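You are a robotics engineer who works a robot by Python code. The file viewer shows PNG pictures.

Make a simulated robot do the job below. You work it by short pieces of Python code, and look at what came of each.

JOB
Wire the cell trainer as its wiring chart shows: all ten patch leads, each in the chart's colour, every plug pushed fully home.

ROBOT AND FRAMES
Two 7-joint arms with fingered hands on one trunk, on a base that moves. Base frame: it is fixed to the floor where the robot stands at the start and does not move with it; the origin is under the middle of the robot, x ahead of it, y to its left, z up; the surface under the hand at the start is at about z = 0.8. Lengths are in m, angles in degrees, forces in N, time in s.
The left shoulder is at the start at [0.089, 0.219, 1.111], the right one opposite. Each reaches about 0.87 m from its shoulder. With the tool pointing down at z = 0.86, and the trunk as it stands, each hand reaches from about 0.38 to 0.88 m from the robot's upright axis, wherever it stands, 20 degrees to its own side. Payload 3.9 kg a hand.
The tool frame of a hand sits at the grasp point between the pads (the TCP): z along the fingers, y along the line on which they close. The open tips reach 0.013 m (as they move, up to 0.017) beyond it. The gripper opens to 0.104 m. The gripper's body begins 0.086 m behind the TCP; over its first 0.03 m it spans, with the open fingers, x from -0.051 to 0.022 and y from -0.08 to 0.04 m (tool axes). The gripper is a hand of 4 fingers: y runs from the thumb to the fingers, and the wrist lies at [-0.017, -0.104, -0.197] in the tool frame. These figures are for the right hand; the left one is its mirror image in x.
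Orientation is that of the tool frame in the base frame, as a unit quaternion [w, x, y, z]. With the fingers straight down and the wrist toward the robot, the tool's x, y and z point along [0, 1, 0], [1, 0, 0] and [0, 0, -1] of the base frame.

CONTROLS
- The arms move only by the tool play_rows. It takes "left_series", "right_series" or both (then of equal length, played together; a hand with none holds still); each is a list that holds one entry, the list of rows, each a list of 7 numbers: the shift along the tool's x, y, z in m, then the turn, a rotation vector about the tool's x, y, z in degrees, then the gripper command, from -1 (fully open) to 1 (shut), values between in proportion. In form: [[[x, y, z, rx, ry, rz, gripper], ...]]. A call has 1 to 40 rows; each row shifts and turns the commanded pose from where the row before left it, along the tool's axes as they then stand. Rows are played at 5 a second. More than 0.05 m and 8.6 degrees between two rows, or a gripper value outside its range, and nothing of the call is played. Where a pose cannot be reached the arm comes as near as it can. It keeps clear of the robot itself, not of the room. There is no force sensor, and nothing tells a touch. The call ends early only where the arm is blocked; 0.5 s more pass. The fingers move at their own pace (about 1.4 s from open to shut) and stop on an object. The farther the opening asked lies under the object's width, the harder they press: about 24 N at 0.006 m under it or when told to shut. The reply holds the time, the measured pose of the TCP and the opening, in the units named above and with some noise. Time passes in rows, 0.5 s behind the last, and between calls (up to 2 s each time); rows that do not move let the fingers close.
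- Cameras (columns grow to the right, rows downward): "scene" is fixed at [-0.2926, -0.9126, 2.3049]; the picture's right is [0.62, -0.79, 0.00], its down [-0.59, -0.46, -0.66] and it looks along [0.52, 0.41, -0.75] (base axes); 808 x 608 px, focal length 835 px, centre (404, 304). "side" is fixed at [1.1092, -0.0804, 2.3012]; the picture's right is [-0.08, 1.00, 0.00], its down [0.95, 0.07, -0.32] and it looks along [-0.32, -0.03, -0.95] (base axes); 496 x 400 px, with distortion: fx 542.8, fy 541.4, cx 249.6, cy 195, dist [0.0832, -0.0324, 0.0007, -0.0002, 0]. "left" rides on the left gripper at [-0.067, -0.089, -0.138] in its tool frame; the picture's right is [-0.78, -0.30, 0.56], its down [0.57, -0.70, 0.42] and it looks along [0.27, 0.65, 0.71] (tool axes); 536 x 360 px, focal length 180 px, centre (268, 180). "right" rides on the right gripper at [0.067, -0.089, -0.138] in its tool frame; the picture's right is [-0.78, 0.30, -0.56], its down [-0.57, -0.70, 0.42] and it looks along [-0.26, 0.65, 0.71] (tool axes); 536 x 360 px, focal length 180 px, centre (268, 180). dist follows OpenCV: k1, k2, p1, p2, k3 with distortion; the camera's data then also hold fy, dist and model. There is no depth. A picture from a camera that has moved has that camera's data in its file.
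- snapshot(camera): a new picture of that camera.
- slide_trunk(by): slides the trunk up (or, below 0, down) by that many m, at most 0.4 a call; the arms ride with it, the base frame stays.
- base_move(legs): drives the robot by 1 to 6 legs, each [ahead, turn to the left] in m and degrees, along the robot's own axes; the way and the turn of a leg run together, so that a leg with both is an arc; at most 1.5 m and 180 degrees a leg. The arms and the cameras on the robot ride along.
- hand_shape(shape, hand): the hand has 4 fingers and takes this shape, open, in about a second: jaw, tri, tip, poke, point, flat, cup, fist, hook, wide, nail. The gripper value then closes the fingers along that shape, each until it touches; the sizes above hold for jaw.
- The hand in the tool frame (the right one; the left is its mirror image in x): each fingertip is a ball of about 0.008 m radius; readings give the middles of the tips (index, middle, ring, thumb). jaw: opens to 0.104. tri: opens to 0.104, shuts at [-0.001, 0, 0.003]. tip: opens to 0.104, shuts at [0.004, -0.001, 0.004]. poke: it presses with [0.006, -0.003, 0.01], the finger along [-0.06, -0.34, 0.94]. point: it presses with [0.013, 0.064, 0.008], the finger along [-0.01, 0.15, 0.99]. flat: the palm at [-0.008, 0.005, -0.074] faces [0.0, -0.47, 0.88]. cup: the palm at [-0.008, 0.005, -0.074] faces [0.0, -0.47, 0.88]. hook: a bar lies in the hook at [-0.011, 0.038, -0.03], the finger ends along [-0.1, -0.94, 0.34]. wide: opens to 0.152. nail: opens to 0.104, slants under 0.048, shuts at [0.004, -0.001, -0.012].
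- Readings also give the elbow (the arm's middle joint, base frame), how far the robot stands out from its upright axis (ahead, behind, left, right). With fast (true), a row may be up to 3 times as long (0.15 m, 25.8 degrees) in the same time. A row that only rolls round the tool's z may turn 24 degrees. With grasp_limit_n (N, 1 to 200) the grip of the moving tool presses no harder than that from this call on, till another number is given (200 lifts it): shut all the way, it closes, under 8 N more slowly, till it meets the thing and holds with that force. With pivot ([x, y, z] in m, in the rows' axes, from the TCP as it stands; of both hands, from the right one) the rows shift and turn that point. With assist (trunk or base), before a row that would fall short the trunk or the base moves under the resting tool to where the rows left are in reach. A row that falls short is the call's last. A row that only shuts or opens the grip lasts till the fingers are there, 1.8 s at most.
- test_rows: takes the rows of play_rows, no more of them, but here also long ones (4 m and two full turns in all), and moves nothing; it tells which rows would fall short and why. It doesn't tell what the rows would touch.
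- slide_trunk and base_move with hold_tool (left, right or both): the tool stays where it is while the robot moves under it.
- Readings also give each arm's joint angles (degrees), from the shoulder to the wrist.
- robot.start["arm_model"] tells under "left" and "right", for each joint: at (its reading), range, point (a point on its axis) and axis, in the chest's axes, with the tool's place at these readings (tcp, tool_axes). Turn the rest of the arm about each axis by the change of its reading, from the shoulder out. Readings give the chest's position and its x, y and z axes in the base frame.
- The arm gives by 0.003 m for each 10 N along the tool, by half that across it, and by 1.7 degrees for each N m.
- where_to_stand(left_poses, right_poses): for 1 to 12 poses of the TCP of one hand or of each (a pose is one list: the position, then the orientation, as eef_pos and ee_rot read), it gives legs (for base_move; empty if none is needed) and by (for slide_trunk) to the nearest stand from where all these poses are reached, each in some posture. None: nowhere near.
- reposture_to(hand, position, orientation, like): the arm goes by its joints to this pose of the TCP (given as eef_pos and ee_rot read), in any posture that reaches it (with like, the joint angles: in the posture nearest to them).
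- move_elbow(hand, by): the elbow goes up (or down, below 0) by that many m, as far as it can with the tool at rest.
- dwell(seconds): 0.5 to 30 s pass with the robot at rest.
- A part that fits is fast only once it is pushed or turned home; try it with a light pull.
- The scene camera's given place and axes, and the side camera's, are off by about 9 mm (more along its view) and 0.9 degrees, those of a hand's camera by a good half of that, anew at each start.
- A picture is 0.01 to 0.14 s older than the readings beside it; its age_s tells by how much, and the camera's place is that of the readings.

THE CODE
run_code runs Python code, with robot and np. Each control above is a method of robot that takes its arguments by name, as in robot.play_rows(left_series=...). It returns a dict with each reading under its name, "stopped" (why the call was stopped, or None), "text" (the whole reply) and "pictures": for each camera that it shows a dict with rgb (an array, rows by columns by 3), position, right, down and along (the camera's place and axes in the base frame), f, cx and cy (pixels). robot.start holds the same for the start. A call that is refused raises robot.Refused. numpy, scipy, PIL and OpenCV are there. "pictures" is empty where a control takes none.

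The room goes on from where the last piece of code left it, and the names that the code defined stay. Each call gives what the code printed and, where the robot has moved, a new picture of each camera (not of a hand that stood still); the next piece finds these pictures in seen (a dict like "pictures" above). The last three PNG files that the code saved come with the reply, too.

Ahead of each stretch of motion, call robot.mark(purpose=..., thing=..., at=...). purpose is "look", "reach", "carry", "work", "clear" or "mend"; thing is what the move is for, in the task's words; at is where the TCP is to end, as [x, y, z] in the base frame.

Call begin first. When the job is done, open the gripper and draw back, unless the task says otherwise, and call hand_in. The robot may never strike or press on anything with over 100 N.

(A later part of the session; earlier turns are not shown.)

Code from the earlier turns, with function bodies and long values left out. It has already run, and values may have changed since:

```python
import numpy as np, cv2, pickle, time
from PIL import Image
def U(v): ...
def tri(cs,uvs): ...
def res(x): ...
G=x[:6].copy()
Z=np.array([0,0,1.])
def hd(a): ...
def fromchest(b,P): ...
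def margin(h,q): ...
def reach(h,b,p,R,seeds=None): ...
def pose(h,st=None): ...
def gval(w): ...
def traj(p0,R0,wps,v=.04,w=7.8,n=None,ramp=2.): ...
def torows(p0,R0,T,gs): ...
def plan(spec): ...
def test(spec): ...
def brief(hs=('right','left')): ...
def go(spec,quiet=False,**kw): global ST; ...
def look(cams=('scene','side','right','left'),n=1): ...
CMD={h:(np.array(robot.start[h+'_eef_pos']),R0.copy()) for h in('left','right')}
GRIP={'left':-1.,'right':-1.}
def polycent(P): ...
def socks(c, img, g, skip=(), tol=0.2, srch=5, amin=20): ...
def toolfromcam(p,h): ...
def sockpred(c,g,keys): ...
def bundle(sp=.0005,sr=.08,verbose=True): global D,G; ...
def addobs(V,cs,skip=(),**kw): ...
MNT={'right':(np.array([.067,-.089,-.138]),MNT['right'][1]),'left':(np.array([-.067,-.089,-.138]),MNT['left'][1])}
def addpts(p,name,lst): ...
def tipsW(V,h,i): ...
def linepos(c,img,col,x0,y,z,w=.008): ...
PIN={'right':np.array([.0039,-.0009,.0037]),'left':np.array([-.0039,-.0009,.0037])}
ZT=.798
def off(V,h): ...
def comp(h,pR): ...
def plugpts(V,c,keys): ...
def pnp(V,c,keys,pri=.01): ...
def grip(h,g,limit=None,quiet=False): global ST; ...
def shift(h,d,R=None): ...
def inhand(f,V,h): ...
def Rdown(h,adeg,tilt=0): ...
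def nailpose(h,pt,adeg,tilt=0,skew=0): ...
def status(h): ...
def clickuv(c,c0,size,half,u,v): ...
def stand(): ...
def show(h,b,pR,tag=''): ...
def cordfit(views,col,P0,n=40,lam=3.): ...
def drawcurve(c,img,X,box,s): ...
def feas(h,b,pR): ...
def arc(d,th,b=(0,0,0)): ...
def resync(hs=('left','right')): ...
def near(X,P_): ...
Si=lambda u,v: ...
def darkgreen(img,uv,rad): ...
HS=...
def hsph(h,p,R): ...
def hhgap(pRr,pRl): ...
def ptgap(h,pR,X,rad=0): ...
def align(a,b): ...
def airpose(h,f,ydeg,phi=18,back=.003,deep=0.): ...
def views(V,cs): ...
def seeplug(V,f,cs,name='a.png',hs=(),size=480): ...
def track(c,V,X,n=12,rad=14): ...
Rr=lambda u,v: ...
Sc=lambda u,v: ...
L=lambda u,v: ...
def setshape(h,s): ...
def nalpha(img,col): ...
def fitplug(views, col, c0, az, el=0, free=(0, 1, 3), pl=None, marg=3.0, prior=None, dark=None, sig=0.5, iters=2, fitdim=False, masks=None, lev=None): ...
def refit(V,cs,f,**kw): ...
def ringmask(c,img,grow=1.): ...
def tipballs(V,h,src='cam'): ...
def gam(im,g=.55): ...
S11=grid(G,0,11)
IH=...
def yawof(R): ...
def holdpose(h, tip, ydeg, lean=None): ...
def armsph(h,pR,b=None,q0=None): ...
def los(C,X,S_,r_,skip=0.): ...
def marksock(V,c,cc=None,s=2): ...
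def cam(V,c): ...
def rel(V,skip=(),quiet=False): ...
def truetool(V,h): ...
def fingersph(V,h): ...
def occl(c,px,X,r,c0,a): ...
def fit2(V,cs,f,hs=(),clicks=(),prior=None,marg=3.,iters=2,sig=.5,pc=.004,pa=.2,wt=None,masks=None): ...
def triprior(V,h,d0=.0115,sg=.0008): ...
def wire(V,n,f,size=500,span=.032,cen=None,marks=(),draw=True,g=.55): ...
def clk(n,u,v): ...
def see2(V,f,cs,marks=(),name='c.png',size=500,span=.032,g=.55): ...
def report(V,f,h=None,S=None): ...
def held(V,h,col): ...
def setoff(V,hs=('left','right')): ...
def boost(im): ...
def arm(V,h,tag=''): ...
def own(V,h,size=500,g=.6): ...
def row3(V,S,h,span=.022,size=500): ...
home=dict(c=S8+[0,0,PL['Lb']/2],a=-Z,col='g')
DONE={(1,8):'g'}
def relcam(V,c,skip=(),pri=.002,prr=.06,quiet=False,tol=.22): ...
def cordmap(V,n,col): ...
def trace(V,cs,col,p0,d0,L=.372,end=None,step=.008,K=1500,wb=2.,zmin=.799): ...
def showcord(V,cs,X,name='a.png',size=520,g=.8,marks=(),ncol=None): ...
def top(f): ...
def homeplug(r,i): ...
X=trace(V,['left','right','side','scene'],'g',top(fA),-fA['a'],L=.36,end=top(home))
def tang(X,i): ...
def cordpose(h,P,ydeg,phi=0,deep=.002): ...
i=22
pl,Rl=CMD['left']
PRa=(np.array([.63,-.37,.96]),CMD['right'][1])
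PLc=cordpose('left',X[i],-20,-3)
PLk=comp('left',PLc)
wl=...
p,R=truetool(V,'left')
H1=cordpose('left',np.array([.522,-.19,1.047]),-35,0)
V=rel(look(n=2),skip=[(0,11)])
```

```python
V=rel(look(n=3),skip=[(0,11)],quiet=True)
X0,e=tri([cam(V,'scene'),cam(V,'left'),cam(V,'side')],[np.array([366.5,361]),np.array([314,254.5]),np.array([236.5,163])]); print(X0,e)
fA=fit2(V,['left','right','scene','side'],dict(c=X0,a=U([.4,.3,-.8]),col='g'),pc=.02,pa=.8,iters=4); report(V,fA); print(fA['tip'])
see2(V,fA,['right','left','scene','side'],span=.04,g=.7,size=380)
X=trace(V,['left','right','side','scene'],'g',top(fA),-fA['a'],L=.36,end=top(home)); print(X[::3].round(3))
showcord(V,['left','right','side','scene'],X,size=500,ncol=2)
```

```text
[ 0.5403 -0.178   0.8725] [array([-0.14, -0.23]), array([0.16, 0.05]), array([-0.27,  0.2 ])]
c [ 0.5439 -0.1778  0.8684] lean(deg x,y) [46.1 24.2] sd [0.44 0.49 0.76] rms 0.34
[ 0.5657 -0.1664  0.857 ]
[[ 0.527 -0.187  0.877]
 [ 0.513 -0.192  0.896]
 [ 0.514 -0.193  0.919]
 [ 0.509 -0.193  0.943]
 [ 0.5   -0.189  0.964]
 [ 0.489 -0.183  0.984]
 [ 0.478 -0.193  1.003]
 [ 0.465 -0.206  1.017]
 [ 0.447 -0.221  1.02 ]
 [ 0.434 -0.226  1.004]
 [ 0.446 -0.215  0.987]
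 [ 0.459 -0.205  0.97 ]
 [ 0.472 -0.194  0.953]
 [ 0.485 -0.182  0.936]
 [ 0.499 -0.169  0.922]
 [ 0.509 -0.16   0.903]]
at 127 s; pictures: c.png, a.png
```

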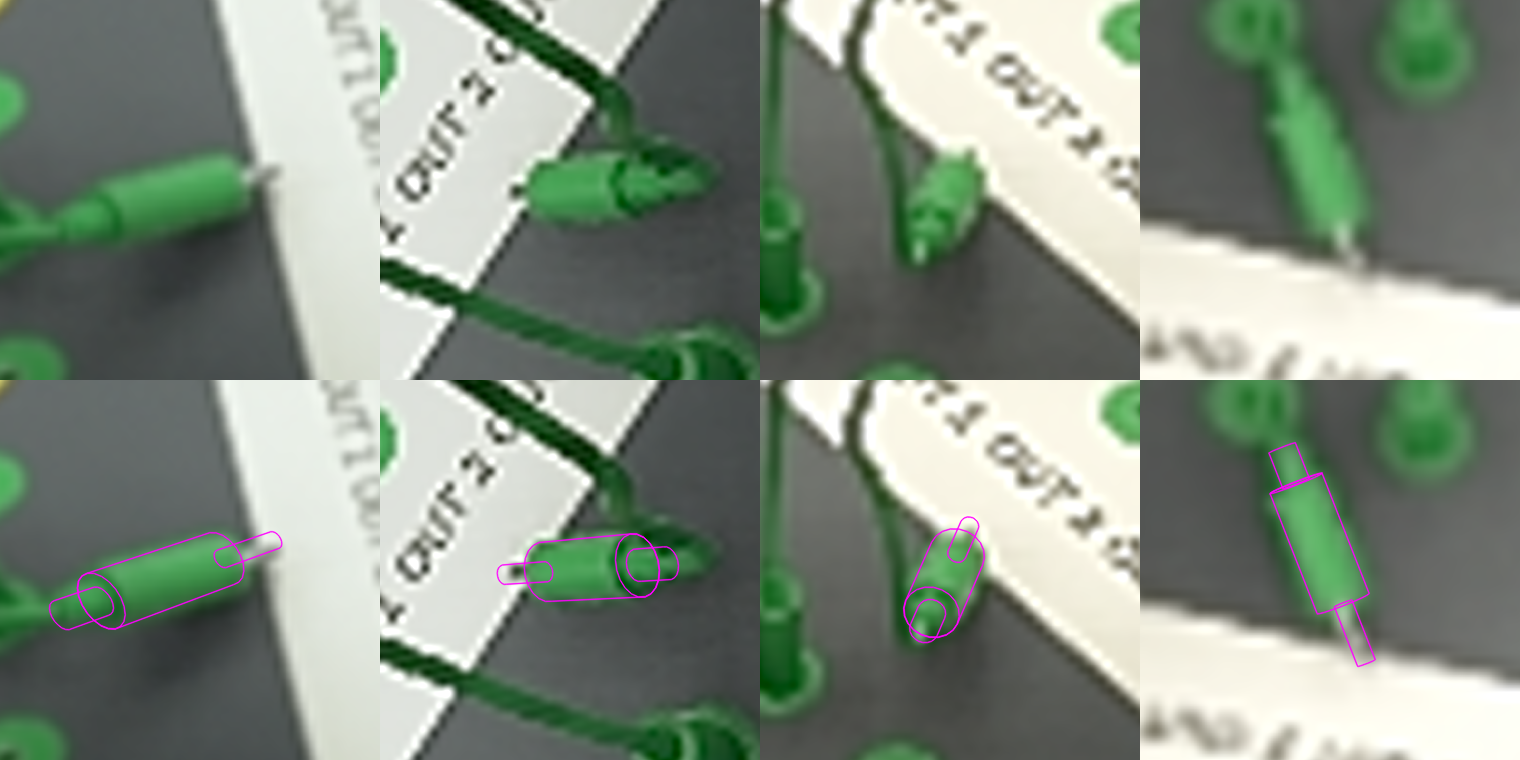

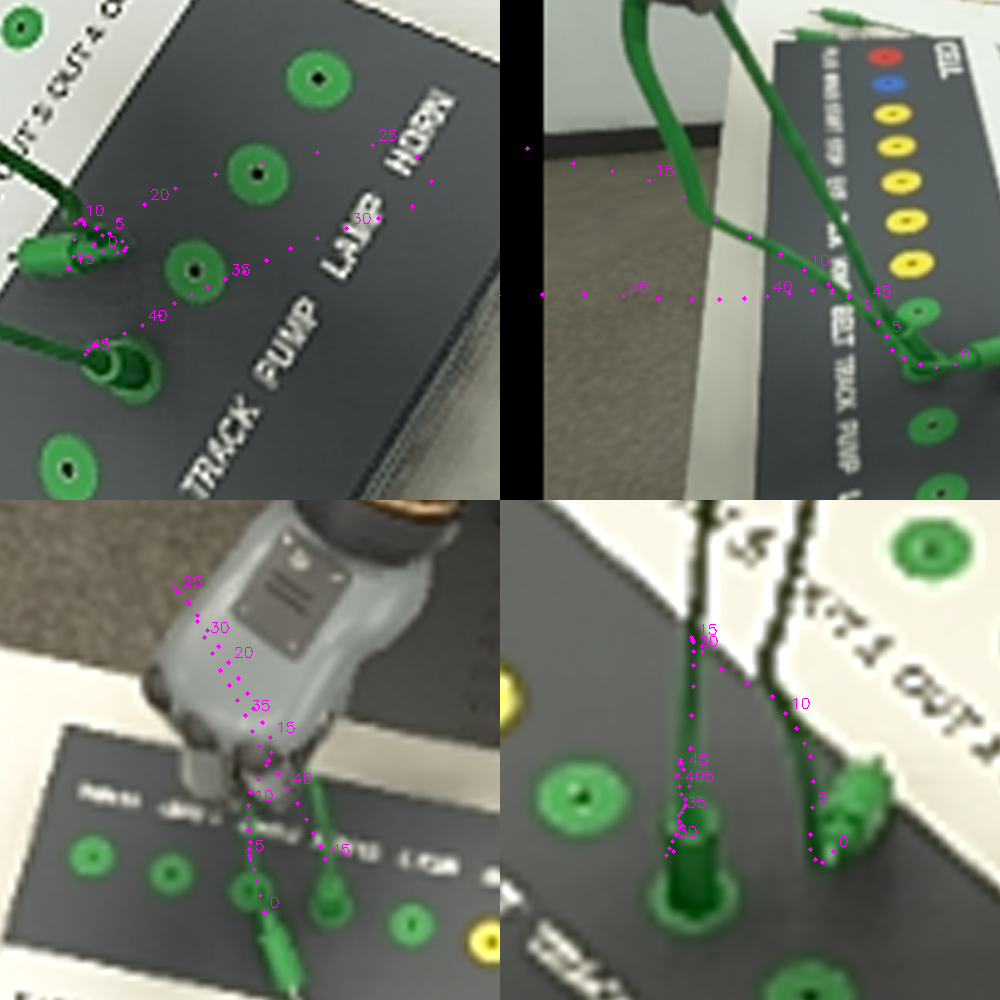

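```python
H2=cordpose('left',np.array([.528,-.192,1.048]),0,60)
show('left',stand(),H2); print(hhgap(CMD['right'],H2)); test({'left':dict(wps=[H2],w=6)})
robot.mark(purpose='mend',thing='green lead: raise the loose plug off the panel',at=[float(x) for x in H2[0]])
go({'left':dict(wps=[H2],w=6)})
V=rel(look(n=2),skip=[(0,11)])
Image.fromarray(np.vstack([cv2.resize(gam(V[c]['rgbf'],.8),None,fx=1.6,fy=1.6,interpolation=cv2.INTER_CUBIC) for c in('left','right')])).save('a.png')
```

```text
left ([11.0, 4.0, -42.0, 121.0, -2.0, -59.0, 83.0], 'el', [0.22, 0.2, 0.95])
(0.186, (2, 0))
13 rows: every row is in reach
left fingertips at the last pose, as now bent (base frame): [[0.533, -0.198, 1.054], [0.53, -0.188, 1.039], [0.52, -0.12, 1.056], [0.519, -0.195, 1.048]]
13 rows
left pos [ 0.5267 -0.1903  1.0503] err mm [-1.2  0.5  0.4] deg [0.3 0.3 0.1] w 0.0 q [32.5, 32.4, -57.5, 123.0, 0.1, -54.7, 119.2] el [0.33 0.3  1.02]
   tips [[-0.0071, 0.0067, 0.0052], [0.011, 0.002, 0.0038], [0.0305, -0.005, -0.0637], [-0.0005, -0.0079, 0.0045]]
clock 130.3 chest [0.0365, 0.0021, 1.2246] base [0.0385, 0.0021, -8.2]
left n 5 dt [-0.29  0.71 -0.16] dr [ 0.01  0.   -0.04] sd [0.35 0.37 0.41] max px 0.09
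right n 14 dt [ 1.06 -0.47  0.09] dr [ 0.03  0.   -0.06] sd [0.32 0.23 0.39] max px 0.15
at 131 s; pictures: scene, left, side, a.png
```

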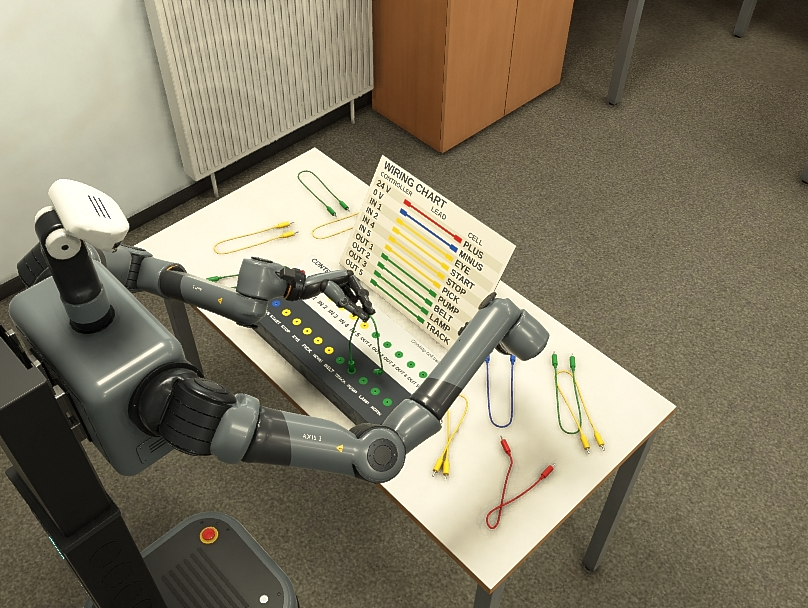

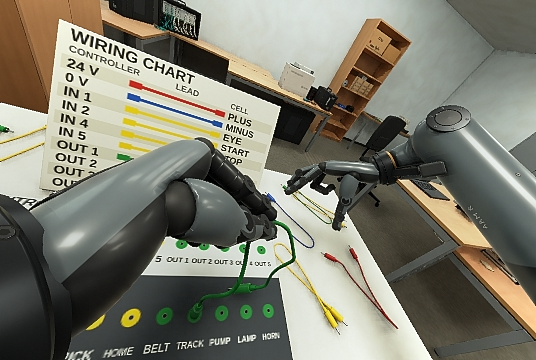

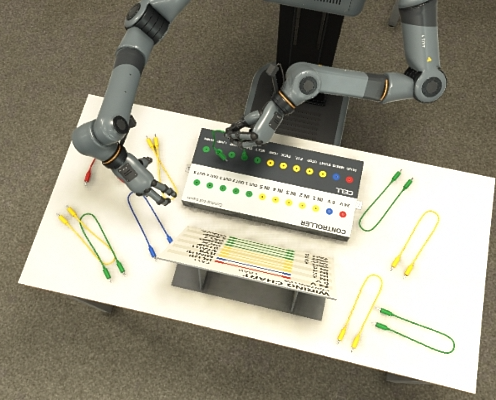

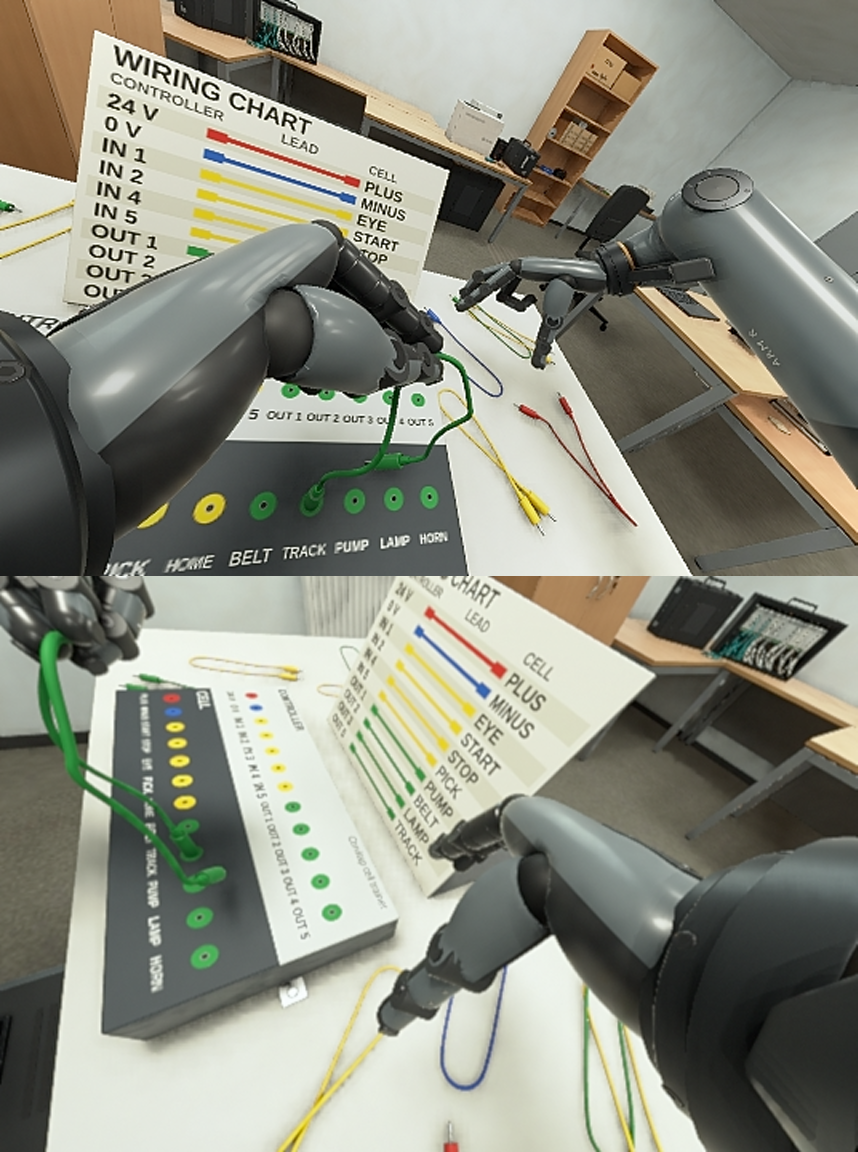

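```python
V=rel(look(n=3),skip=[(0,11)],quiet=True)
X0,e=tri([cam(V,'scene'),cam(V,'left'),cam(V,'right')],[np.array([378.5,371]),np.array([243,288]),np.array([130,188])]); print(X0,e)
fA=fit2(V,['left','right','scene','side'],dict(c=X0,a=U([.3,.7,-.6]),col='g'),pc=.02,pa=.8,iters=4); report(V,fA); print(fA['tip'],fA['az'],fA['el'])
see2(V,fA,['right','left','scene','side'],span=.04,g=.7,size=380)
def pinch(V,h):
    p,R=truetool(V,h); return p+R@PIN[h]
X1=trace(V,['left','right','side','scene'],'g',top(fA),-fA['a'],L=.176,end=pinch(V,'left')); X2=trace(V,['left','right','side','scene'],'g',top(home),Z,L=.184,end=pinch(V,'left'))
X=np.r_[X1,X2[::-1]]; print(X[::3].round(3))
showcord(V,['left','right','side','scene'],X,size=500,ncol=2)
```

```text
[ 0.5231 -0.2228  0.8882] [array([-1.15,  0.67]), array([ 0.65, -0.06]), array([ 0.51, -0.48])]
c [ 0.525  -0.2199  0.8843] lean(deg x,y) [16.7 39. ] sd [0.39 0.47 0.53] rms 0.28
[ 0.5329 -0.2015  0.866 ] 66.83218219494097 -42.27871330249919
[[ 0.519 -0.235  0.899]
 [ 0.513 -0.242  0.92 ]
 [ 0.515 -0.24   0.944]
 [ 0.514 -0.237  0.968]
 [ 0.51  -0.238  0.991]
 [ 0.511 -0.235  1.015]
 [ 0.519 -0.225  1.035]
 [ 0.526 -0.208  1.049]
 [ 0.525 -0.197  1.045]
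 [ 0.514 -0.182  1.031]
 [ 0.503 -0.178  1.01 ]
 [ 0.496 -0.176  0.988]
 [ 0.498 -0.17   0.965]
 [ 0.505 -0.164  0.943]
 [ 0.512 -0.16   0.92 ]
 [ 0.513 -0.158  0.896]]
at 131 s; pictures: c.png, a.png
```

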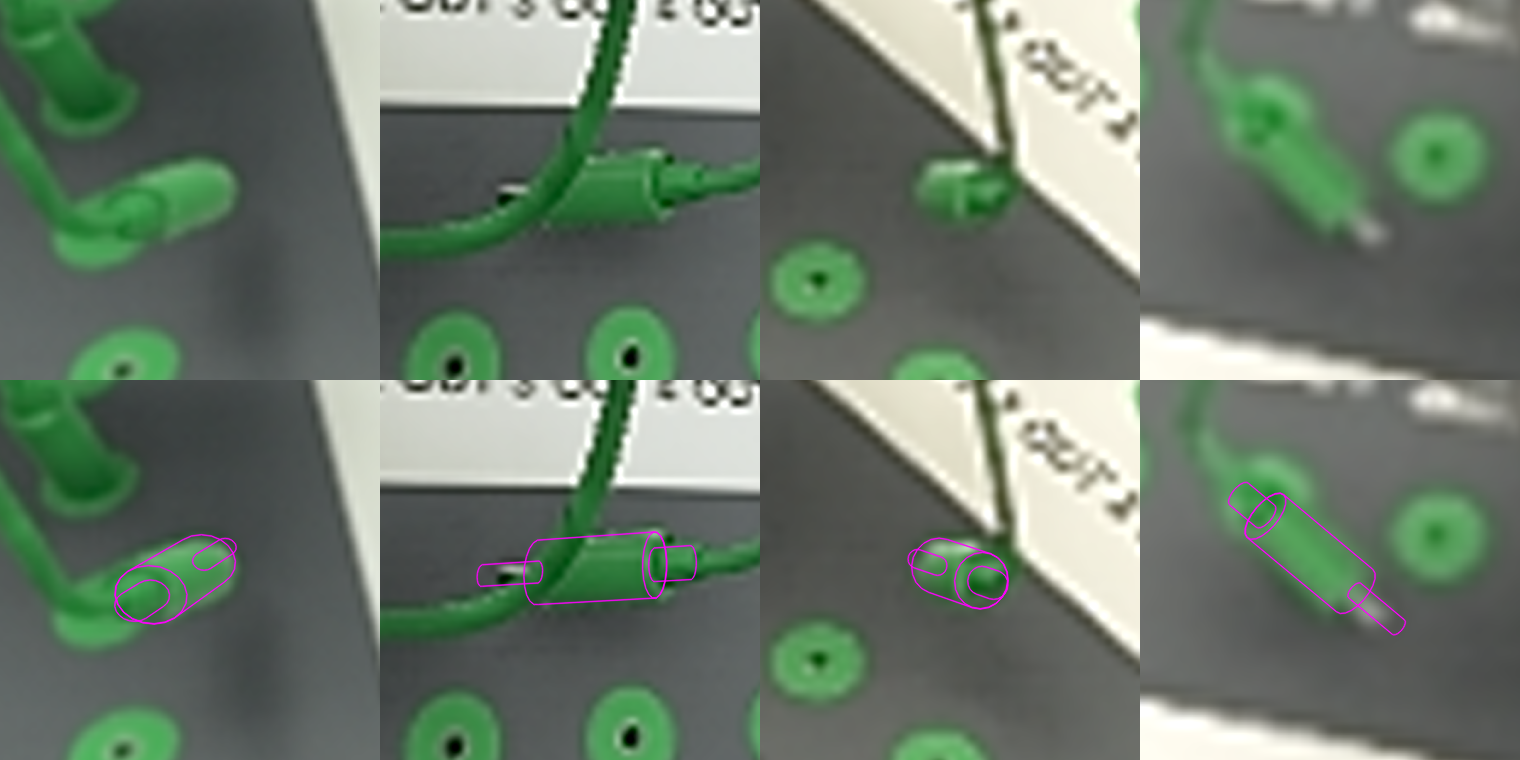

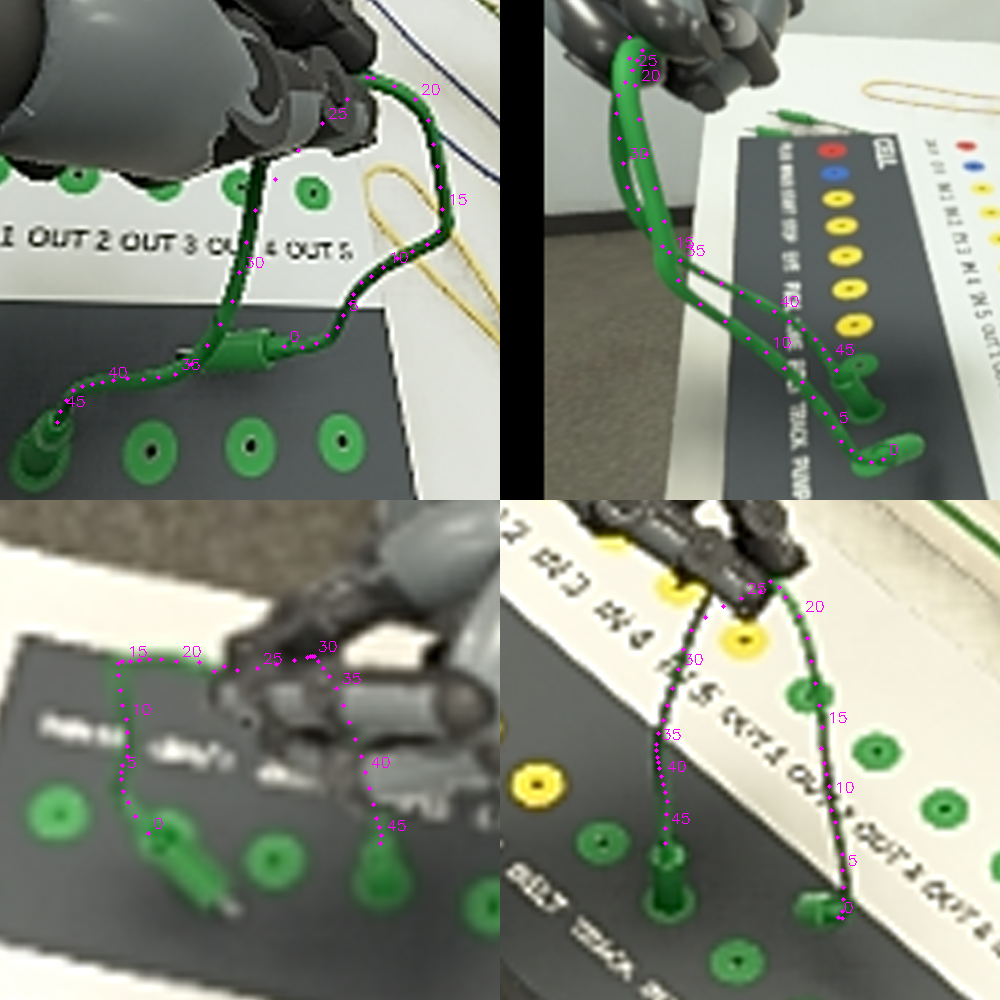

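```python
src='''
def tripose(h,f,camdir,phi=8,back=.004,pitch=-5):
    sg=1 if h=='right' else -1; a=f['a']; xw=U(np.asarray(camdir,float)-(np.asarray(camdir)@a)*a)*sg
    at=U([-sg*np.sin(np.radians(phi)),np.sin(np.radians(pitch)),np.cos(np.radians(phi))]); xt=U(np.array([1.,0,0])-at[0]*at)
    R=np.c_[xw,np.cross(a,xw),a]@np.c_[xt,np.cross(at,xt),at].T
    return f['c']-a*back-R@np.array([-.001*sg,0,.0037]),R
def hsph2(h,p,R,w=0.):
    # tri hand with opening w
    m=np.array([1,1,1] if h=='right' else [-1,1,1]); o=w/2
    ch=[[([0,-.009-o,.003],.008),([.002,-.027-o*.8,-.013],.011),([.004,-.036-o*.5,-.03],.013),([.005,-.041-o*.2,-.047],.015),([.005,-.03,-.08],.018)]]
    for x in(.008,-.011): ch.append([([x,.008+o,.004],.0075),([x+.001,.022+o*.75,-.012],.009),([x+.002,.036+o*.45,-.03],.010),([x+.002,.034+o*.1,-.05],.010),([x+.002,.03,-.07],.012)])
    ch.append([([-.03,-.006,-.058],.008),([-.032,.002,-.038],.010),([-.034,.025,-.031],.011),([-.034,.028,-.055],.011)])
    X=[];r=[]
    for c_ in ch:
        for (a,ra),(b,rb) in zip(c_[:-1],c_[1:]): X.append(np.linspace(a,b,3)[:-1]); r.append(np.linspace(ra,rb,3)[:-1])
        X.append([c_[-1][0]]); r.append([c_[-1][1]])
    X=np.r_[np.concatenate(X),HS[17:,:3]]; r=np.r_[np.concatenate(r),HS[17:,3]]
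    return p+(X*m)@R.T,r
def gap2(h,pR,X,rad=.002,w=0.):
    a,ra=hsph2(h,*pR,w); d=np.linalg.norm(a[:,None]-np.atleast_2d(X)[None],axis=2)-ra[:,None]-rad; i=np.unravel_index(d.argmin(),d.shape); return round(float(d.min())*1e3,1),(int(i[0]),int(i[1]))
_u=hd(np.degrees(G[3])); _v=np.cross(Z,_u)
def topz(X):
    u=(X-G[:3])@_u; v=(X-G[:3])@_v; return u,v
def floorgap(h,pR,w=0.):
    a,r=hsph2(h,*pR,w); u,v=topz(a); dp=np.linalg.norm(np.c_[np.maximum(np.maximum(-.128-u,u-.128),0),np.maximum(abs(v)-.237,0),np.maximum(a[:,2]-G[2],0)],axis=1)-r
    dt=np.where(u>-.19-r,a[:,2]-r-ZT,1); return round(float(min(dp.min(),dt.min()))*1e3,1)
_c0=np.array([.748,-.098,.80]); _cn=U(np.cross(np.array([.778,.108,.8])-np.array([.718,-.304,.8]),np.array([.8955,-.1205,1.062])-_c0)); _cn*=np.sign(_cn[2])
def chartgap(h,pR,w=0.):
    a,r=hsph2(h,*pR,w); e1=U(np.array([.06,.412,0])); e2=np.cross(_cn,e1); e2*=np.sign(e2[2]); d=a-_c0
    return round(float((np.linalg.norm(np.c_[np.maximum(abs(d@e1)-.21,0),np.maximum(abs(d@e2-.15)-.15,0),np.maximum(d@_cn,0)],axis=1)-r).min())*1e3,1)
def plugpts2(f): return f['c']+np.outer(np.linspace(-.018,.012,5),f['a'])
CORDS={}
def obstacles(skip=()):
    P=[plugpts2(homeplug(*k)) for k in DONE if k not in skip]; return np.concatenate(P) if P else np.zeros((1,3))
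def check(spec,X=None,skip=(),every=1,w=None):
    pp=plan(spec); N=len(list(pp.values())[0][0]); O=obstacles(skip); Cc=np.concatenate(list(CORDS.values())) if CORDS else None
    for k in list(range(0,N-1,every))+[N-1]:
        P={h:(pp[h][0][k] if h in pp else CMD[h]) for h in('right','left')}; s='%2d hh %4.0f'%(k,hhgap(P['right'],P['left'])[0]*1e3)
        for h in pp:
            ww=(1-pp[h][1][k])*.052; s+=' | %s %s floor %s chart %.0f plugs %s'%(h[0],P[h][0].round(3),floorgap(h,P[h],ww),chartgap(h,P[h],ww),gap2(h,P[h],O,.006,ww)[0])
            if X is not None: s+=' cord %s'%(gap2(h,P[h],X,.002,ww),)
            if Cc is not None: s+=' laid %s'%(gap2(h,P[h],Cc,.002,ww),)
        print(s)
    r=robot.test_rows(**{h+'_series':[pp[h][2][:40]] for h in pp}); print(N,'rows:',r['text'].split('\\n')[0] if 'every row' in r['text'] else r['text'])
'''
open('lib11.py','w').write(src); exec(src)
setoff(V)
PG_=tripose('right',fA,Z,phi=10); print(PG_[0],yawof(PG_[1])); show('right',stand(),PG_)
R_=PG_[1]; pre=(PG_[0]+R_@[-.010,0,-.022],R_); pre2=(PG_[0]+R_@[-.022,0,-.075],R_)
spec={'right':dict(wps=[comp('right',pre2),comp('right',pre)+(.025,)],g=gval(.028),gr=(0,1e-3))}
check(spec,np.r_[X,plugpts2(fA)]); print(gap2('right',PG_,X,w=.028),floorgap('right',PG_,.028))
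```

```text
[ 0.5225 -0.2249  0.8898] -27.445118349161177
 right ([-15.0, 37.0, -21.0, 122.0, 25.0, -25.0, 70.0], 'el', [-0.0, -0.38, 0.99])
 0 hh  182 | r [ 0.621 -0.37   0.959] floor 98.6 chart 131 plugs 225.7 cord (153.5, (9, 6))
 1 hh  173 | r [ 0.594 -0.369  0.957] floor 98.2 chart 153 plugs 213.6 cord (136.4, (9, 6))
 2 hh  166 | r [ 0.565 -0.364  0.952] floor 96.0 chart 177 plugs 200.3 cord (118.1, (9, 6))
 3 hh  162 | r [ 0.541 -0.358  0.948] floor 91.7 chart 196 plugs 189.1 cord (103.8, (9, 6))
 4 hh  160 | r [ 0.522 -0.35   0.942] floor 85.4 chart 211 plugs 178.8 cord (92.1, (9, 5))
 5 hh  159 | r [ 0.507 -0.339  0.937] floor 77.5 chart 221 plugs 168.7 cord (81.6, (9, 5))
 6 hh  155 | r [ 0.497 -0.328  0.93 ] floor 68.3 chart 227 plugs 158.2 cord (71.4, (9, 4))
 7 hh  152 | r [ 0.49  -0.315  0.924] floor 58.2 chart 230 plugs 145.4 cord (61.4, (9, 4))
 8 hh  150 | r [ 0.486 -0.302  0.917] floor 48.1 chart 230 plugs 129.9 cord (51.6, (9, 4))
 9 hh  148 | r [ 0.485 -0.288  0.91 ] floor 39.2 chart 228 plugs 113.8 cord (40.9, (9, 3))
10 hh  142 | r [ 0.494 -0.269  0.902] floor 31.1 chart 217 plugs 91.6 cord (22.3, (9, 2))
11 hh  129 | r [ 0.505 -0.251  0.895] floor 20.3 chart 205 plugs 70.3 cord (11.0, (9, 1))
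12 hh  122 | r [ 0.51  -0.245  0.893] floor 18.0 chart 201 plugs 63.3 cord (10.0, (9, 0))
13 rows: every row is in reach
(17.9, (10, 0)) 14.6
at 131 s; pictures: scene, side
```

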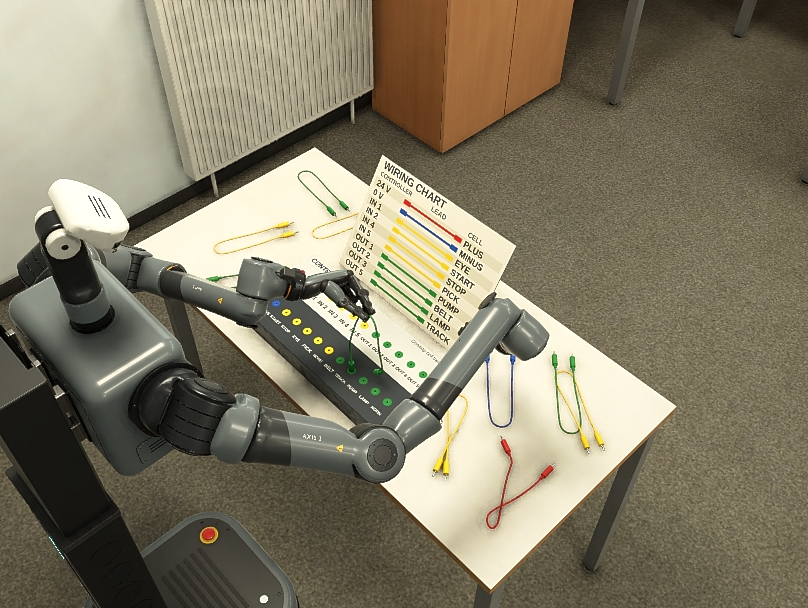

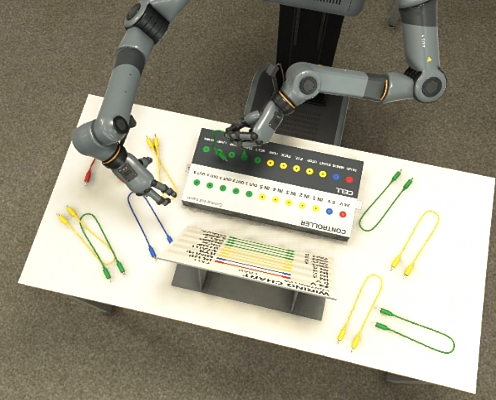

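```python
robot.mark(purpose='reach',thing='green plug for OUT 5',at=[float(x) for x in PG_[0]])
go(spec)
V=rel(look(n=3),skip=[(0,11)]); arm(V,'right'); cs4=['right','left','scene','side']
fA=fit2(V,cs4,fA,hs=['right'],pc=.01,pa=.5,iters=3); report(V,fA,'right')
see2(V,fA,cs4,span=.04,g=.7,size=380)
```

```text
13 rows
right pos [ 0.5096 -0.2439  0.8933] err mm [-0.   1.3  0.2] deg [-0.28 -0.04  0.11] w 0.0291 q [-19.8, 19.8, -7.8, 125.0, 40.9, -39.0, 41.3] el [-0.02 -0.31  0.96]
   tips [[0.0083, 0.022, 0.0039], [-0.0106, 0.022, 0.002], [-0.0301, -0.0076, -0.0543], [0.0006, -0.0232, 0.0039]]
clock 134.0 chest [0.0364, 0.0022, 1.2248] base [0.0385, 0.0021, -8.2]
left n 3 dt [ 1.54  1.97 -0.42] dr [ 0.01 -0.01  0.02] sd [0.38 0.37 0.64] max px 0.06
right n 14 dt [ 0.6   0.23 -0.64] dr [-0.01  0.02 -0.03] sd [0.23 0.18 0.29] max px 0.15
 right true [ 0.5095 -0.2441  0.8921] minus cmd mm [-0.15  1.06 -0.96] deg [-0.35 -0.08  0.12] tips [[8.3, 22.0, 3.9], [-10.6, 22.0, 2.0], [0.6, -23.2, 3.9]]
c [ 0.5254 -0.2228  0.8838] lean(deg x,y) [15.7 34.2] sd [0.44 0.32 0.41] rms 0.26
   in hand c [ 7.   3.9 26.7] a [-0.279 -0.067  0.958] tips along [-23.4 -20.  -18.2] dist [17.3 29.1 31.1]
at 134 s; pictures: scene, right, side, c.png
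```

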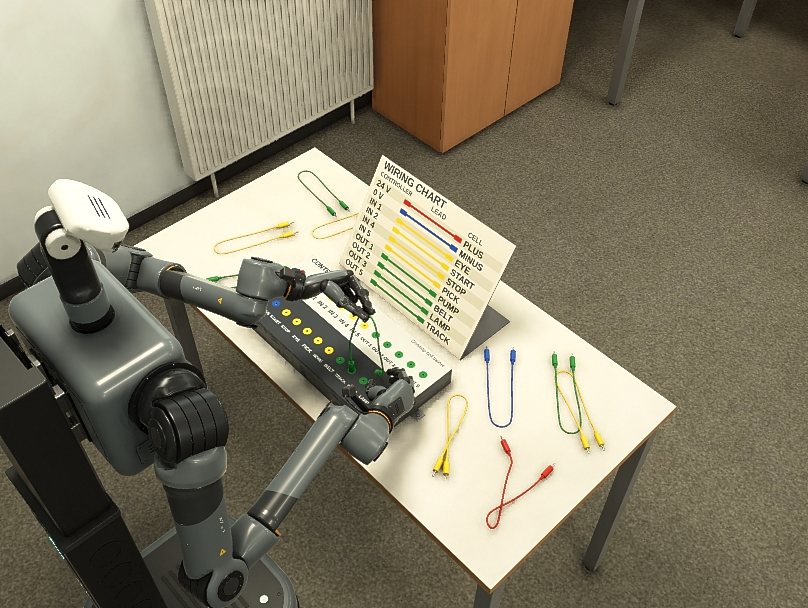

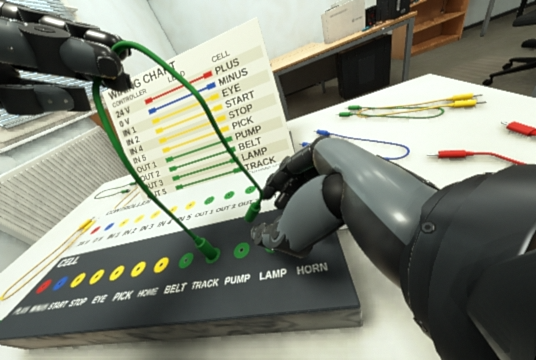

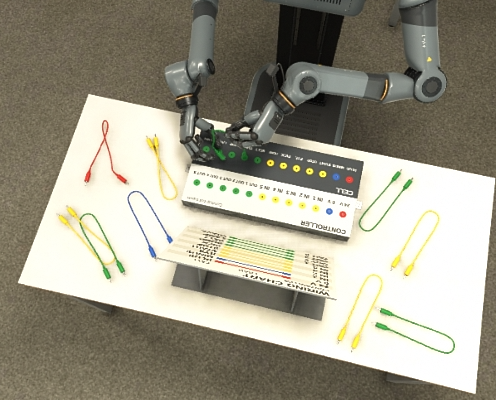

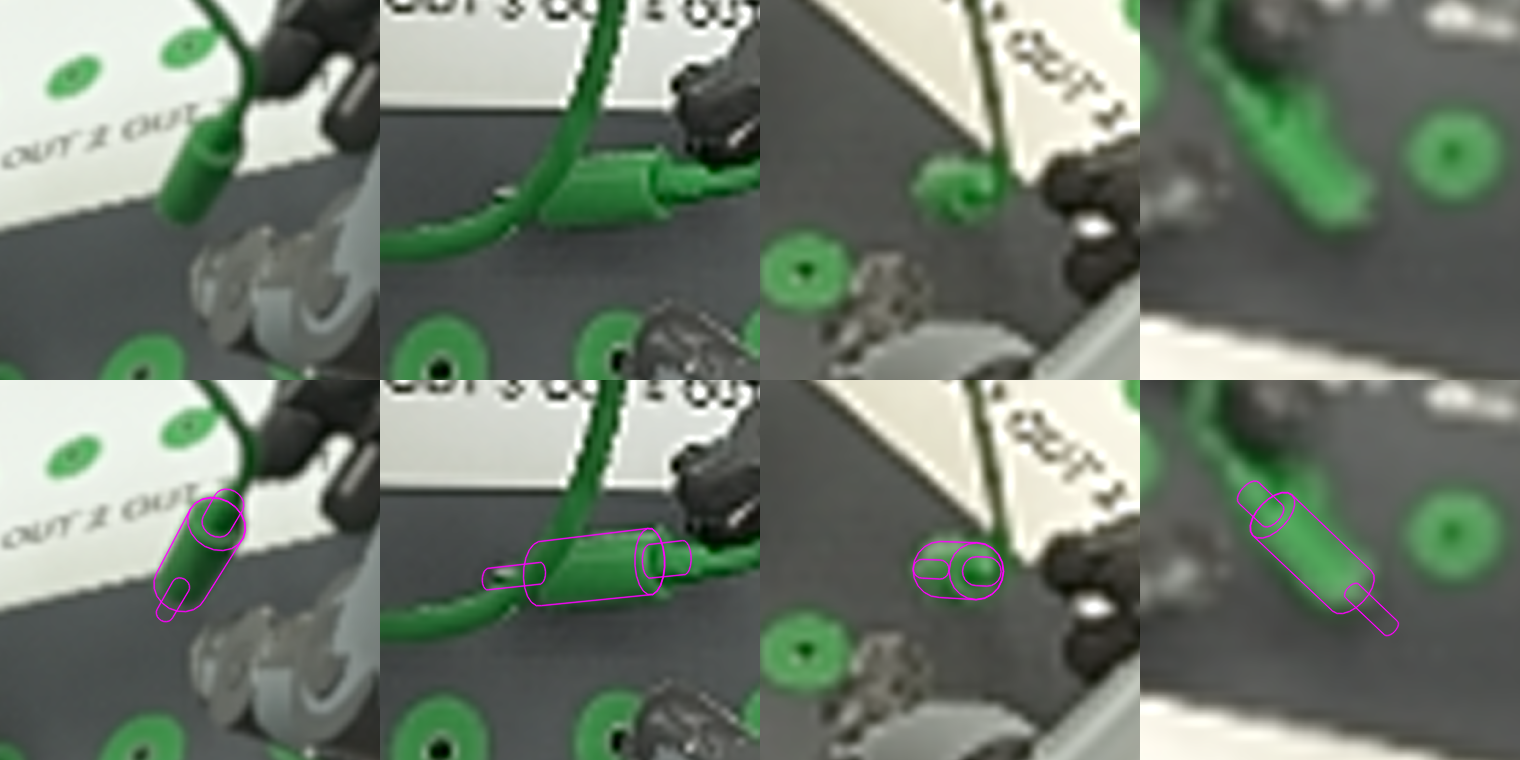

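```python
setoff(V,['right'])
PG_=tripose('right',fA,Z,phi=10,back=.0035); print(floorgap('right',PG_,.028))
go({'right':dict(wps=[comp('right',PG_)],v=.012)})
V=rel(look(n=2),skip=[(0,11)],quiet=True); arm(V,'right')
fA=fit2(V,cs4,fA,hs=['right'],pc=.004,pa=.2); report(V,fA,'right')
c_=IH['right'][0]; ok=abs(c_[0]+.002)<.003 and abs(c_[1])<.005 and .003<c_[2]<.011
print(ok)
if ok:
    grip('right',1,18)
    V=rel(look(n=3),skip=[(0,11)],quiet=True)
    fA=fit2(V,cs4,fA,hs=['right'],pc=.004,pa=.2,prior=triprior(V,'right',.011,.0012)); report(V,fA,'right')
see2(V,fA,cs4,span=.034,g=.6,size=380)
```

```text
19.1
3 rows
right pos [ 0.5234 -0.2283  0.8886] err mm [ 0.  -0.5 -1.9] deg [-0.21 -0.1   0.23] w 0.0291 q [-17.1, 14.1, -11.5, 124.4, 25.7, -44.1, 45.6] el [ 0.   -0.28  0.95]
   tips [[0.0083, 0.022, 0.0039], [-0.0106, 0.022, 0.002], [-0.0301, -0.0076, -0.0543], [0.0006, -0.0232, 0.0039]]
clock 135.0 chest [0.0363, 0.0019, 1.2248] base [0.0385, 0.0021, -8.2]
 right true [ 0.5234 -0.2272  0.8891] minus cmd mm [-0.01  0.64 -1.37] deg [-0.19 -0.23  0.18] tips [[8.3, 22.0, 3.9], [-10.6, 22.0, 2.0], [0.6, -23.2, 3.9]]
c [ 0.5249 -0.2237  0.8841] lean(deg x,y) [15.9 36.7] sd [0.48 0.38 0.5 ] rms 0.27
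   in hand c [-1.5 -0.6  6.1] a [-0.122 -0.102  0.987] tips along [-5.7 -5.3 -0.1] dist [24.1 24.1 22.8]
True
right pos [ 0.5234 -0.2281  0.8888] err mm [ 0.  -0.3 -1.7] deg [-0.21 -0.1   0.23] w 0.0065 q [-17.1, 14.1, -11.4, 124.5, 25.8, -44.1, 45.6] el [ 0.   -0.28  0.95]
   tips [[0.0067, 0.0072, 0.0031], [-0.0107, 0.0064, 0.0035], [-0.0301, -0.0076, -0.0543], [-0.0004, -0.0171, 0.0033]]
clock 136.5 chest [0.0365, 0.0023, 1.2248] base [0.0385, 0.0021, -8.2]
c [ 0.5245 -0.2248  0.885 ] lean(deg x,y) [18.8 35.3] sd [0.53 0.49 0.6 ] rms 0.31
   in hand c [-1.8 -0.3  4.6] a [-0.122 -0.046  0.992] tips along [-2.9 -0.3 -0.7] dist [11.1 11.2 16.9]
at 136 s; pictures: scene, right, side, c.png
```

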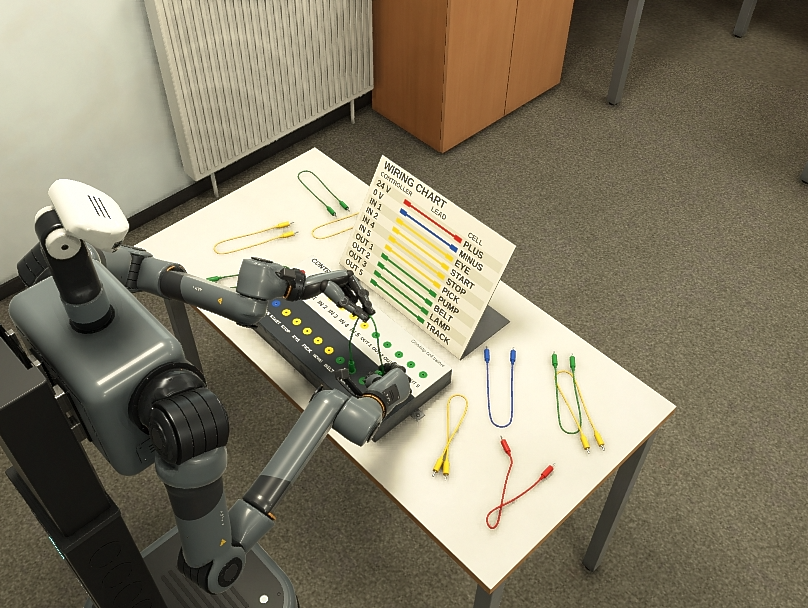

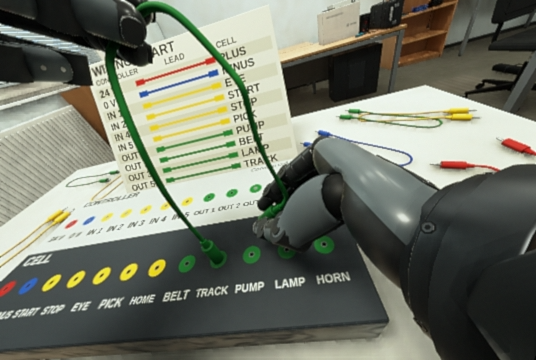

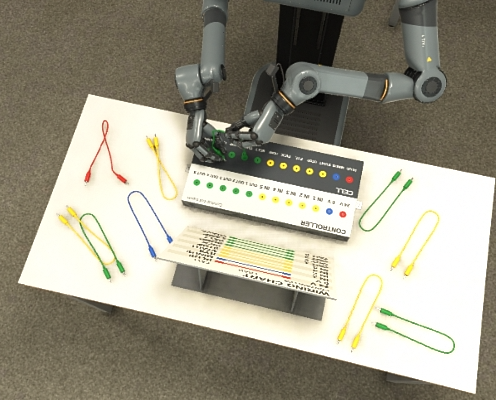

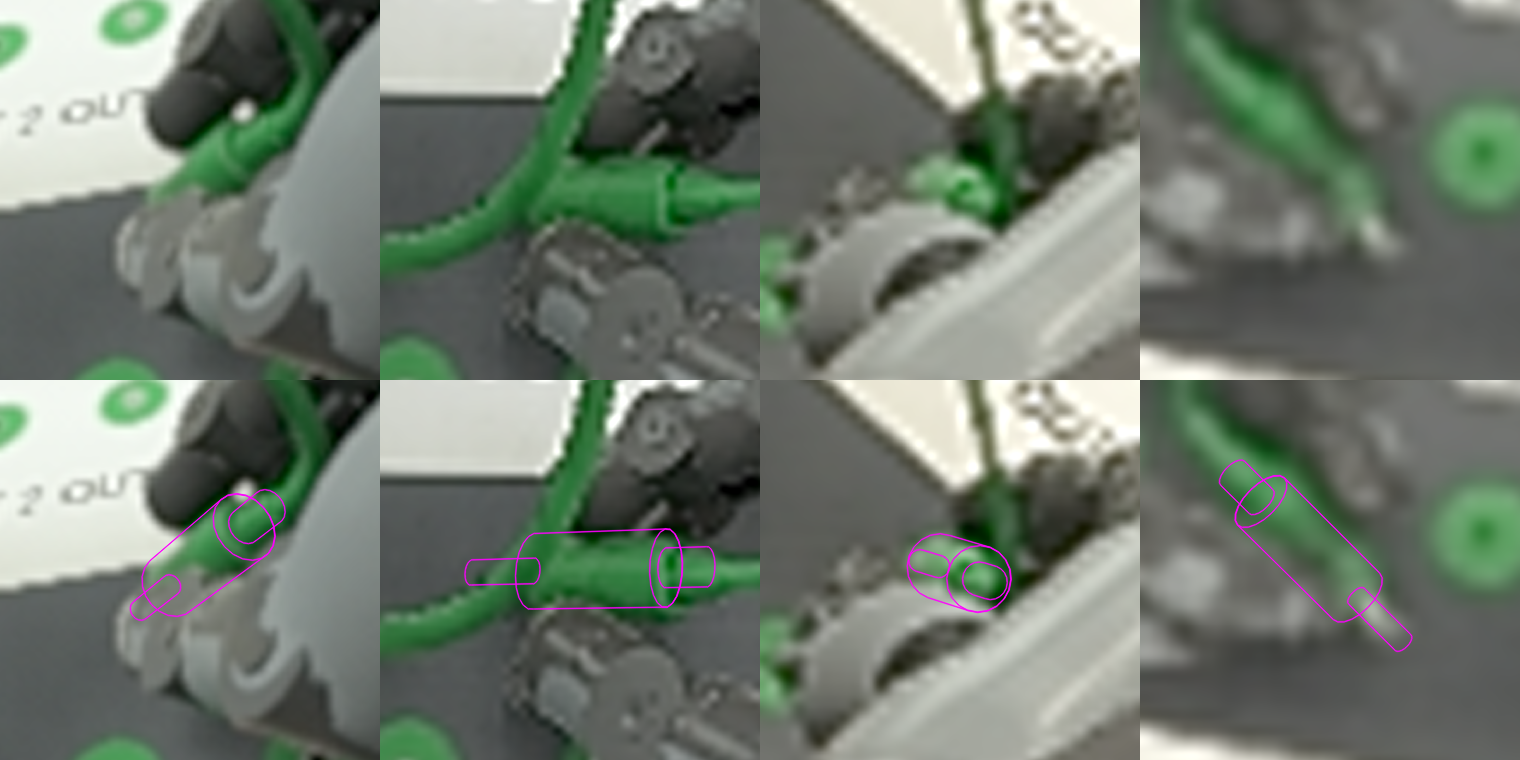

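```python
IH['right']=(np.array([-.0018,-.0015,.0052]),U([-.09,-.09,.99]))
def watch(h,pR,S,others=()):
    C=pR[0]+pR[1]@MNT[h][0]; Rc=pR[1]@MNT[h][1]; d=C-S; y=Rc.T@(S-C); uv=y[:2]/y[2]*180+[268,180]
    a,r=hsph2(h,*pR); s='az %.0f el %.0f d %.2f depth %.2f px %s own %s'%(np.degrees(np.arctan2(d[1],d[0])),np.degrees(np.arcsin(d[2]/np.linalg.norm(d))),np.linalg.norm(d),y[2],uv.round(),los(C,S,a[:-2],r[:-2])[0])
    for o,q in others:
        a,r=hsph2(o,*q,.004); s+=' other %s'%(los(C,S,a,r),)
    return s
for yr in(35,50):
  PRt=holdpose('right',S11+[0,0,.005],yr); print(feas('right',stand(),PRt))
  for P_,yl,ph in (([.445,-.265,.915],-20,20),([.45,-.255,.91],-35,40),([.455,-.245,.905],-35,20),([.455,-.245,.905],-10,45),([.455,-.245,.905],-50,45)):
    H=cordpose('left',np.array(P_),yl,ph); print(yr,P_,yl,ph,hhgap(PRt,H),watch('left',H,S11+[0,0,.006],[('right',PRt)]),floorgap('left',H),gap2('left',H,obstacles())[0],feas('left',stand(),H) is not None)
```

```text
[ 21.6866  46.7686 -23.1004 101.6751  66.4283 -60.0365 -13.2376]
35 [0.445, -0.265, 0.915] -20 20 (0.028, (29, 23)) az 171 el 40 d 0.33 depth 0.32 px [236. 168.] own -0.006 other (0.009, 0) 49.4 82.3 True
35 [0.45, -0.255, 0.91] -35 40 (0.055, (29, 4)) az 151 el 40 d 0.31 depth 0.29 px [206. 171.] own -0.01 other (0.011, 0) 41.7 60.9 True
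35 [0.455, -0.245, 0.905] -35 20 (0.045, (29, 4)) az 160 el 39 d 0.31 depth 0.31 px [226. 172.] own -0.004 other (0.011, 0) 39.4 64.2 True
35 [0.455, -0.245, 0.905] -10 45 (0.077, (8, 2)) az 155 el 37 d 0.32 depth 0.31 px [249. 160.] own -0.0 other (0.012, 0) 36.1 38.2 True
35 [0.455, -0.245, 0.905] -50 45 (0.062, (8, 2)) az 139 el 41 d 0.29 depth 0.27 px [186. 174.] own -0.014 other (0.012, 0) 36.1 49.4 True
[ 28.7547  49.804  -26.9938  94.2938  83.0709 -63.3941 -32.2439]
50 [0.445, -0.265, 0.915] -20 20 (0.053, (29, 4)) az 171 el 40 d 0.33 depth 0.32 px [236. 168.] own -0.006 other (0.011, 0) 49.4 82.3 True
50 [0.45, -0.255, 0.91] -35 40 (0.075, (8, 2)) az 151 el 40 d 0.31 depth 0.29 px [206. 171.] own -0.01 other (0.013, 0) 41.7 60.9 True
50 [0.455, -0.245, 0.905] -35 20 (0.068, (29, 4)) az 160 el 39 d 0.31 depth 0.31 px [226. 172.] own -0.004 other (0.012, 0) 39.4 64.2 True
50 [0.455, -0.245, 0.905] -10 45 (0.089, (8, 2)) az 155 el 37 d 0.32 depth 0.31 px [249. 160.] own -0.0 other (0.013, 0) 36.1 38.2 True
50 [0.455, -0.245, 0.905] -50 45 (0.073, (3, 17)) az 139 el 41 d 0.29 depth 0.27 px [186. 174.] own -0.014 other (0.012, 9) 36.1 49.4 True
at 136 s; pictures: none, as the robot has not moved
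```

```python
PRt=holdpose('right',S11+[0,0,.005],45)
for P_ in ([.445,-.265,.905],[.455,-.245,.905]):
  for yl in (0,12,25):
    for ph in (45,60):
        H=cordpose('left',np.array(P_),yl,ph); q=feas('left',stand(),H); print(P_,yl,ph,hhgap(PRt,H),watch('left',H,S11+[0,0,.006],[('right',PRt)]),floorgap('left',H),gap2('left',H,obstacles())[0],None if q is None else q.round())
```

```text
[0.445, -0.265, 0.905] 0 45 (0.084, (8, 2)) az 164 el 36 d 0.32 depth 0.32 px [251. 159.] own 0.002 other (0.012, 0) 36.1 57.1 [ 24.  12. -71. 104. -19. -62. 115.]
[0.445, -0.265, 0.905] 0 60 (0.089, (8, 2)) az 157 el 33 d 0.32 depth 0.32 px [244. 161.] own -0.003 other (0.014, 0) 29.3 44.7 [ 10.  11. -65. 101. -32. -41. 121.]
[0.445, -0.265, 0.905] 12 45 (0.092, (8, 2)) az 169 el 36 d 0.32 depth 0.32 px [270. 160.] own 0.015 other (0.012, 0) 36.1 64.1 [ 20.   5. -72. 100. -29. -71. 122.]
[0.445, -0.265, 0.905] 12 60 (0.096, (8, 0)) az 162 el 32 d 0.33 depth 0.33 px [261. 166.] own 0.005 other (0.014, 0) 29.3 56.3 [  8.   6. -67.  97. -46. -51. 132.]
[0.445, -0.265, 0.905] 25 45 (0.097, (8, 0)) az 174 el 36 d 0.32 depth 0.32 px [289. 165.] own 0.028 other (0.011, 0) 36.1 74.0 [ 18.  -3. -72.  93. -38. -81. 130.]
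[0.445, -0.265, 0.905] 25 60 (0.098, (8, 0)) az 168 el 32 d 0.33 depth 0.33 px [279. 174.] own 0.015 other (0.013, 0) 29.3 69.6 [  8.  -0. -70.  91. -55. -64. 143.]
[0.455, -0.245, 0.905] 0 45 (0.091, (8, 2)) az 159 el 37 d 0.32 depth 0.32 px [264. 162.] own 0.009 other (0.013, 0) 36.1 40.4 [ 23.  15. -69. 107. -18. -61. 113.]
[0.455, -0.245, 0.905] 0 60 (0.097, (8, 0)) az 152 el 33 d 0.32 depth 0.32 px [256. 166.] own 0.0 other (0.015, 0) 29.3 29.3 [ 10.  14. -63. 104. -30. -40. 119.]
[0.455, -0.245, 0.905] 12 45 (0.097, (8, 0)) az 164 el 37 d 0.32 depth 0.32 px [281. 165.] own 0.021 other (0.012, 0) 36.1 46.6 [ 19.   9. -70. 103. -29. -70. 121.]
[0.455, -0.245, 0.905] 12 60 (0.098, (8, 0)) az 158 el 32 d 0.32 depth 0.32 px [272. 173.] own 0.01 other (0.014, 0) 29.3 39.5 [  6.   8. -65. 100. -44. -49. 130.]
[0.455, -0.245, 0.905] 25 45 (0.099, (7, 0)) az 170 el 37 d 0.32 depth 0.31 px [300. 171.] own 0.033 other (0.011, 0) 36.1 55.1 [ 17.   1. -71.  97. -38. -80. 128.]
[0.455, -0.245, 0.905] 25 60 (0.1, (8, 0)) az 164 el 32 d 0.33 depth 0.32 px [288. 181.] own 0.019 other (0.014, 0) 29.3 52.1 [  6.   3. -68.  95. -55. -62. 141.]
at 136 s; pictures: none, as the robot has not moved
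```

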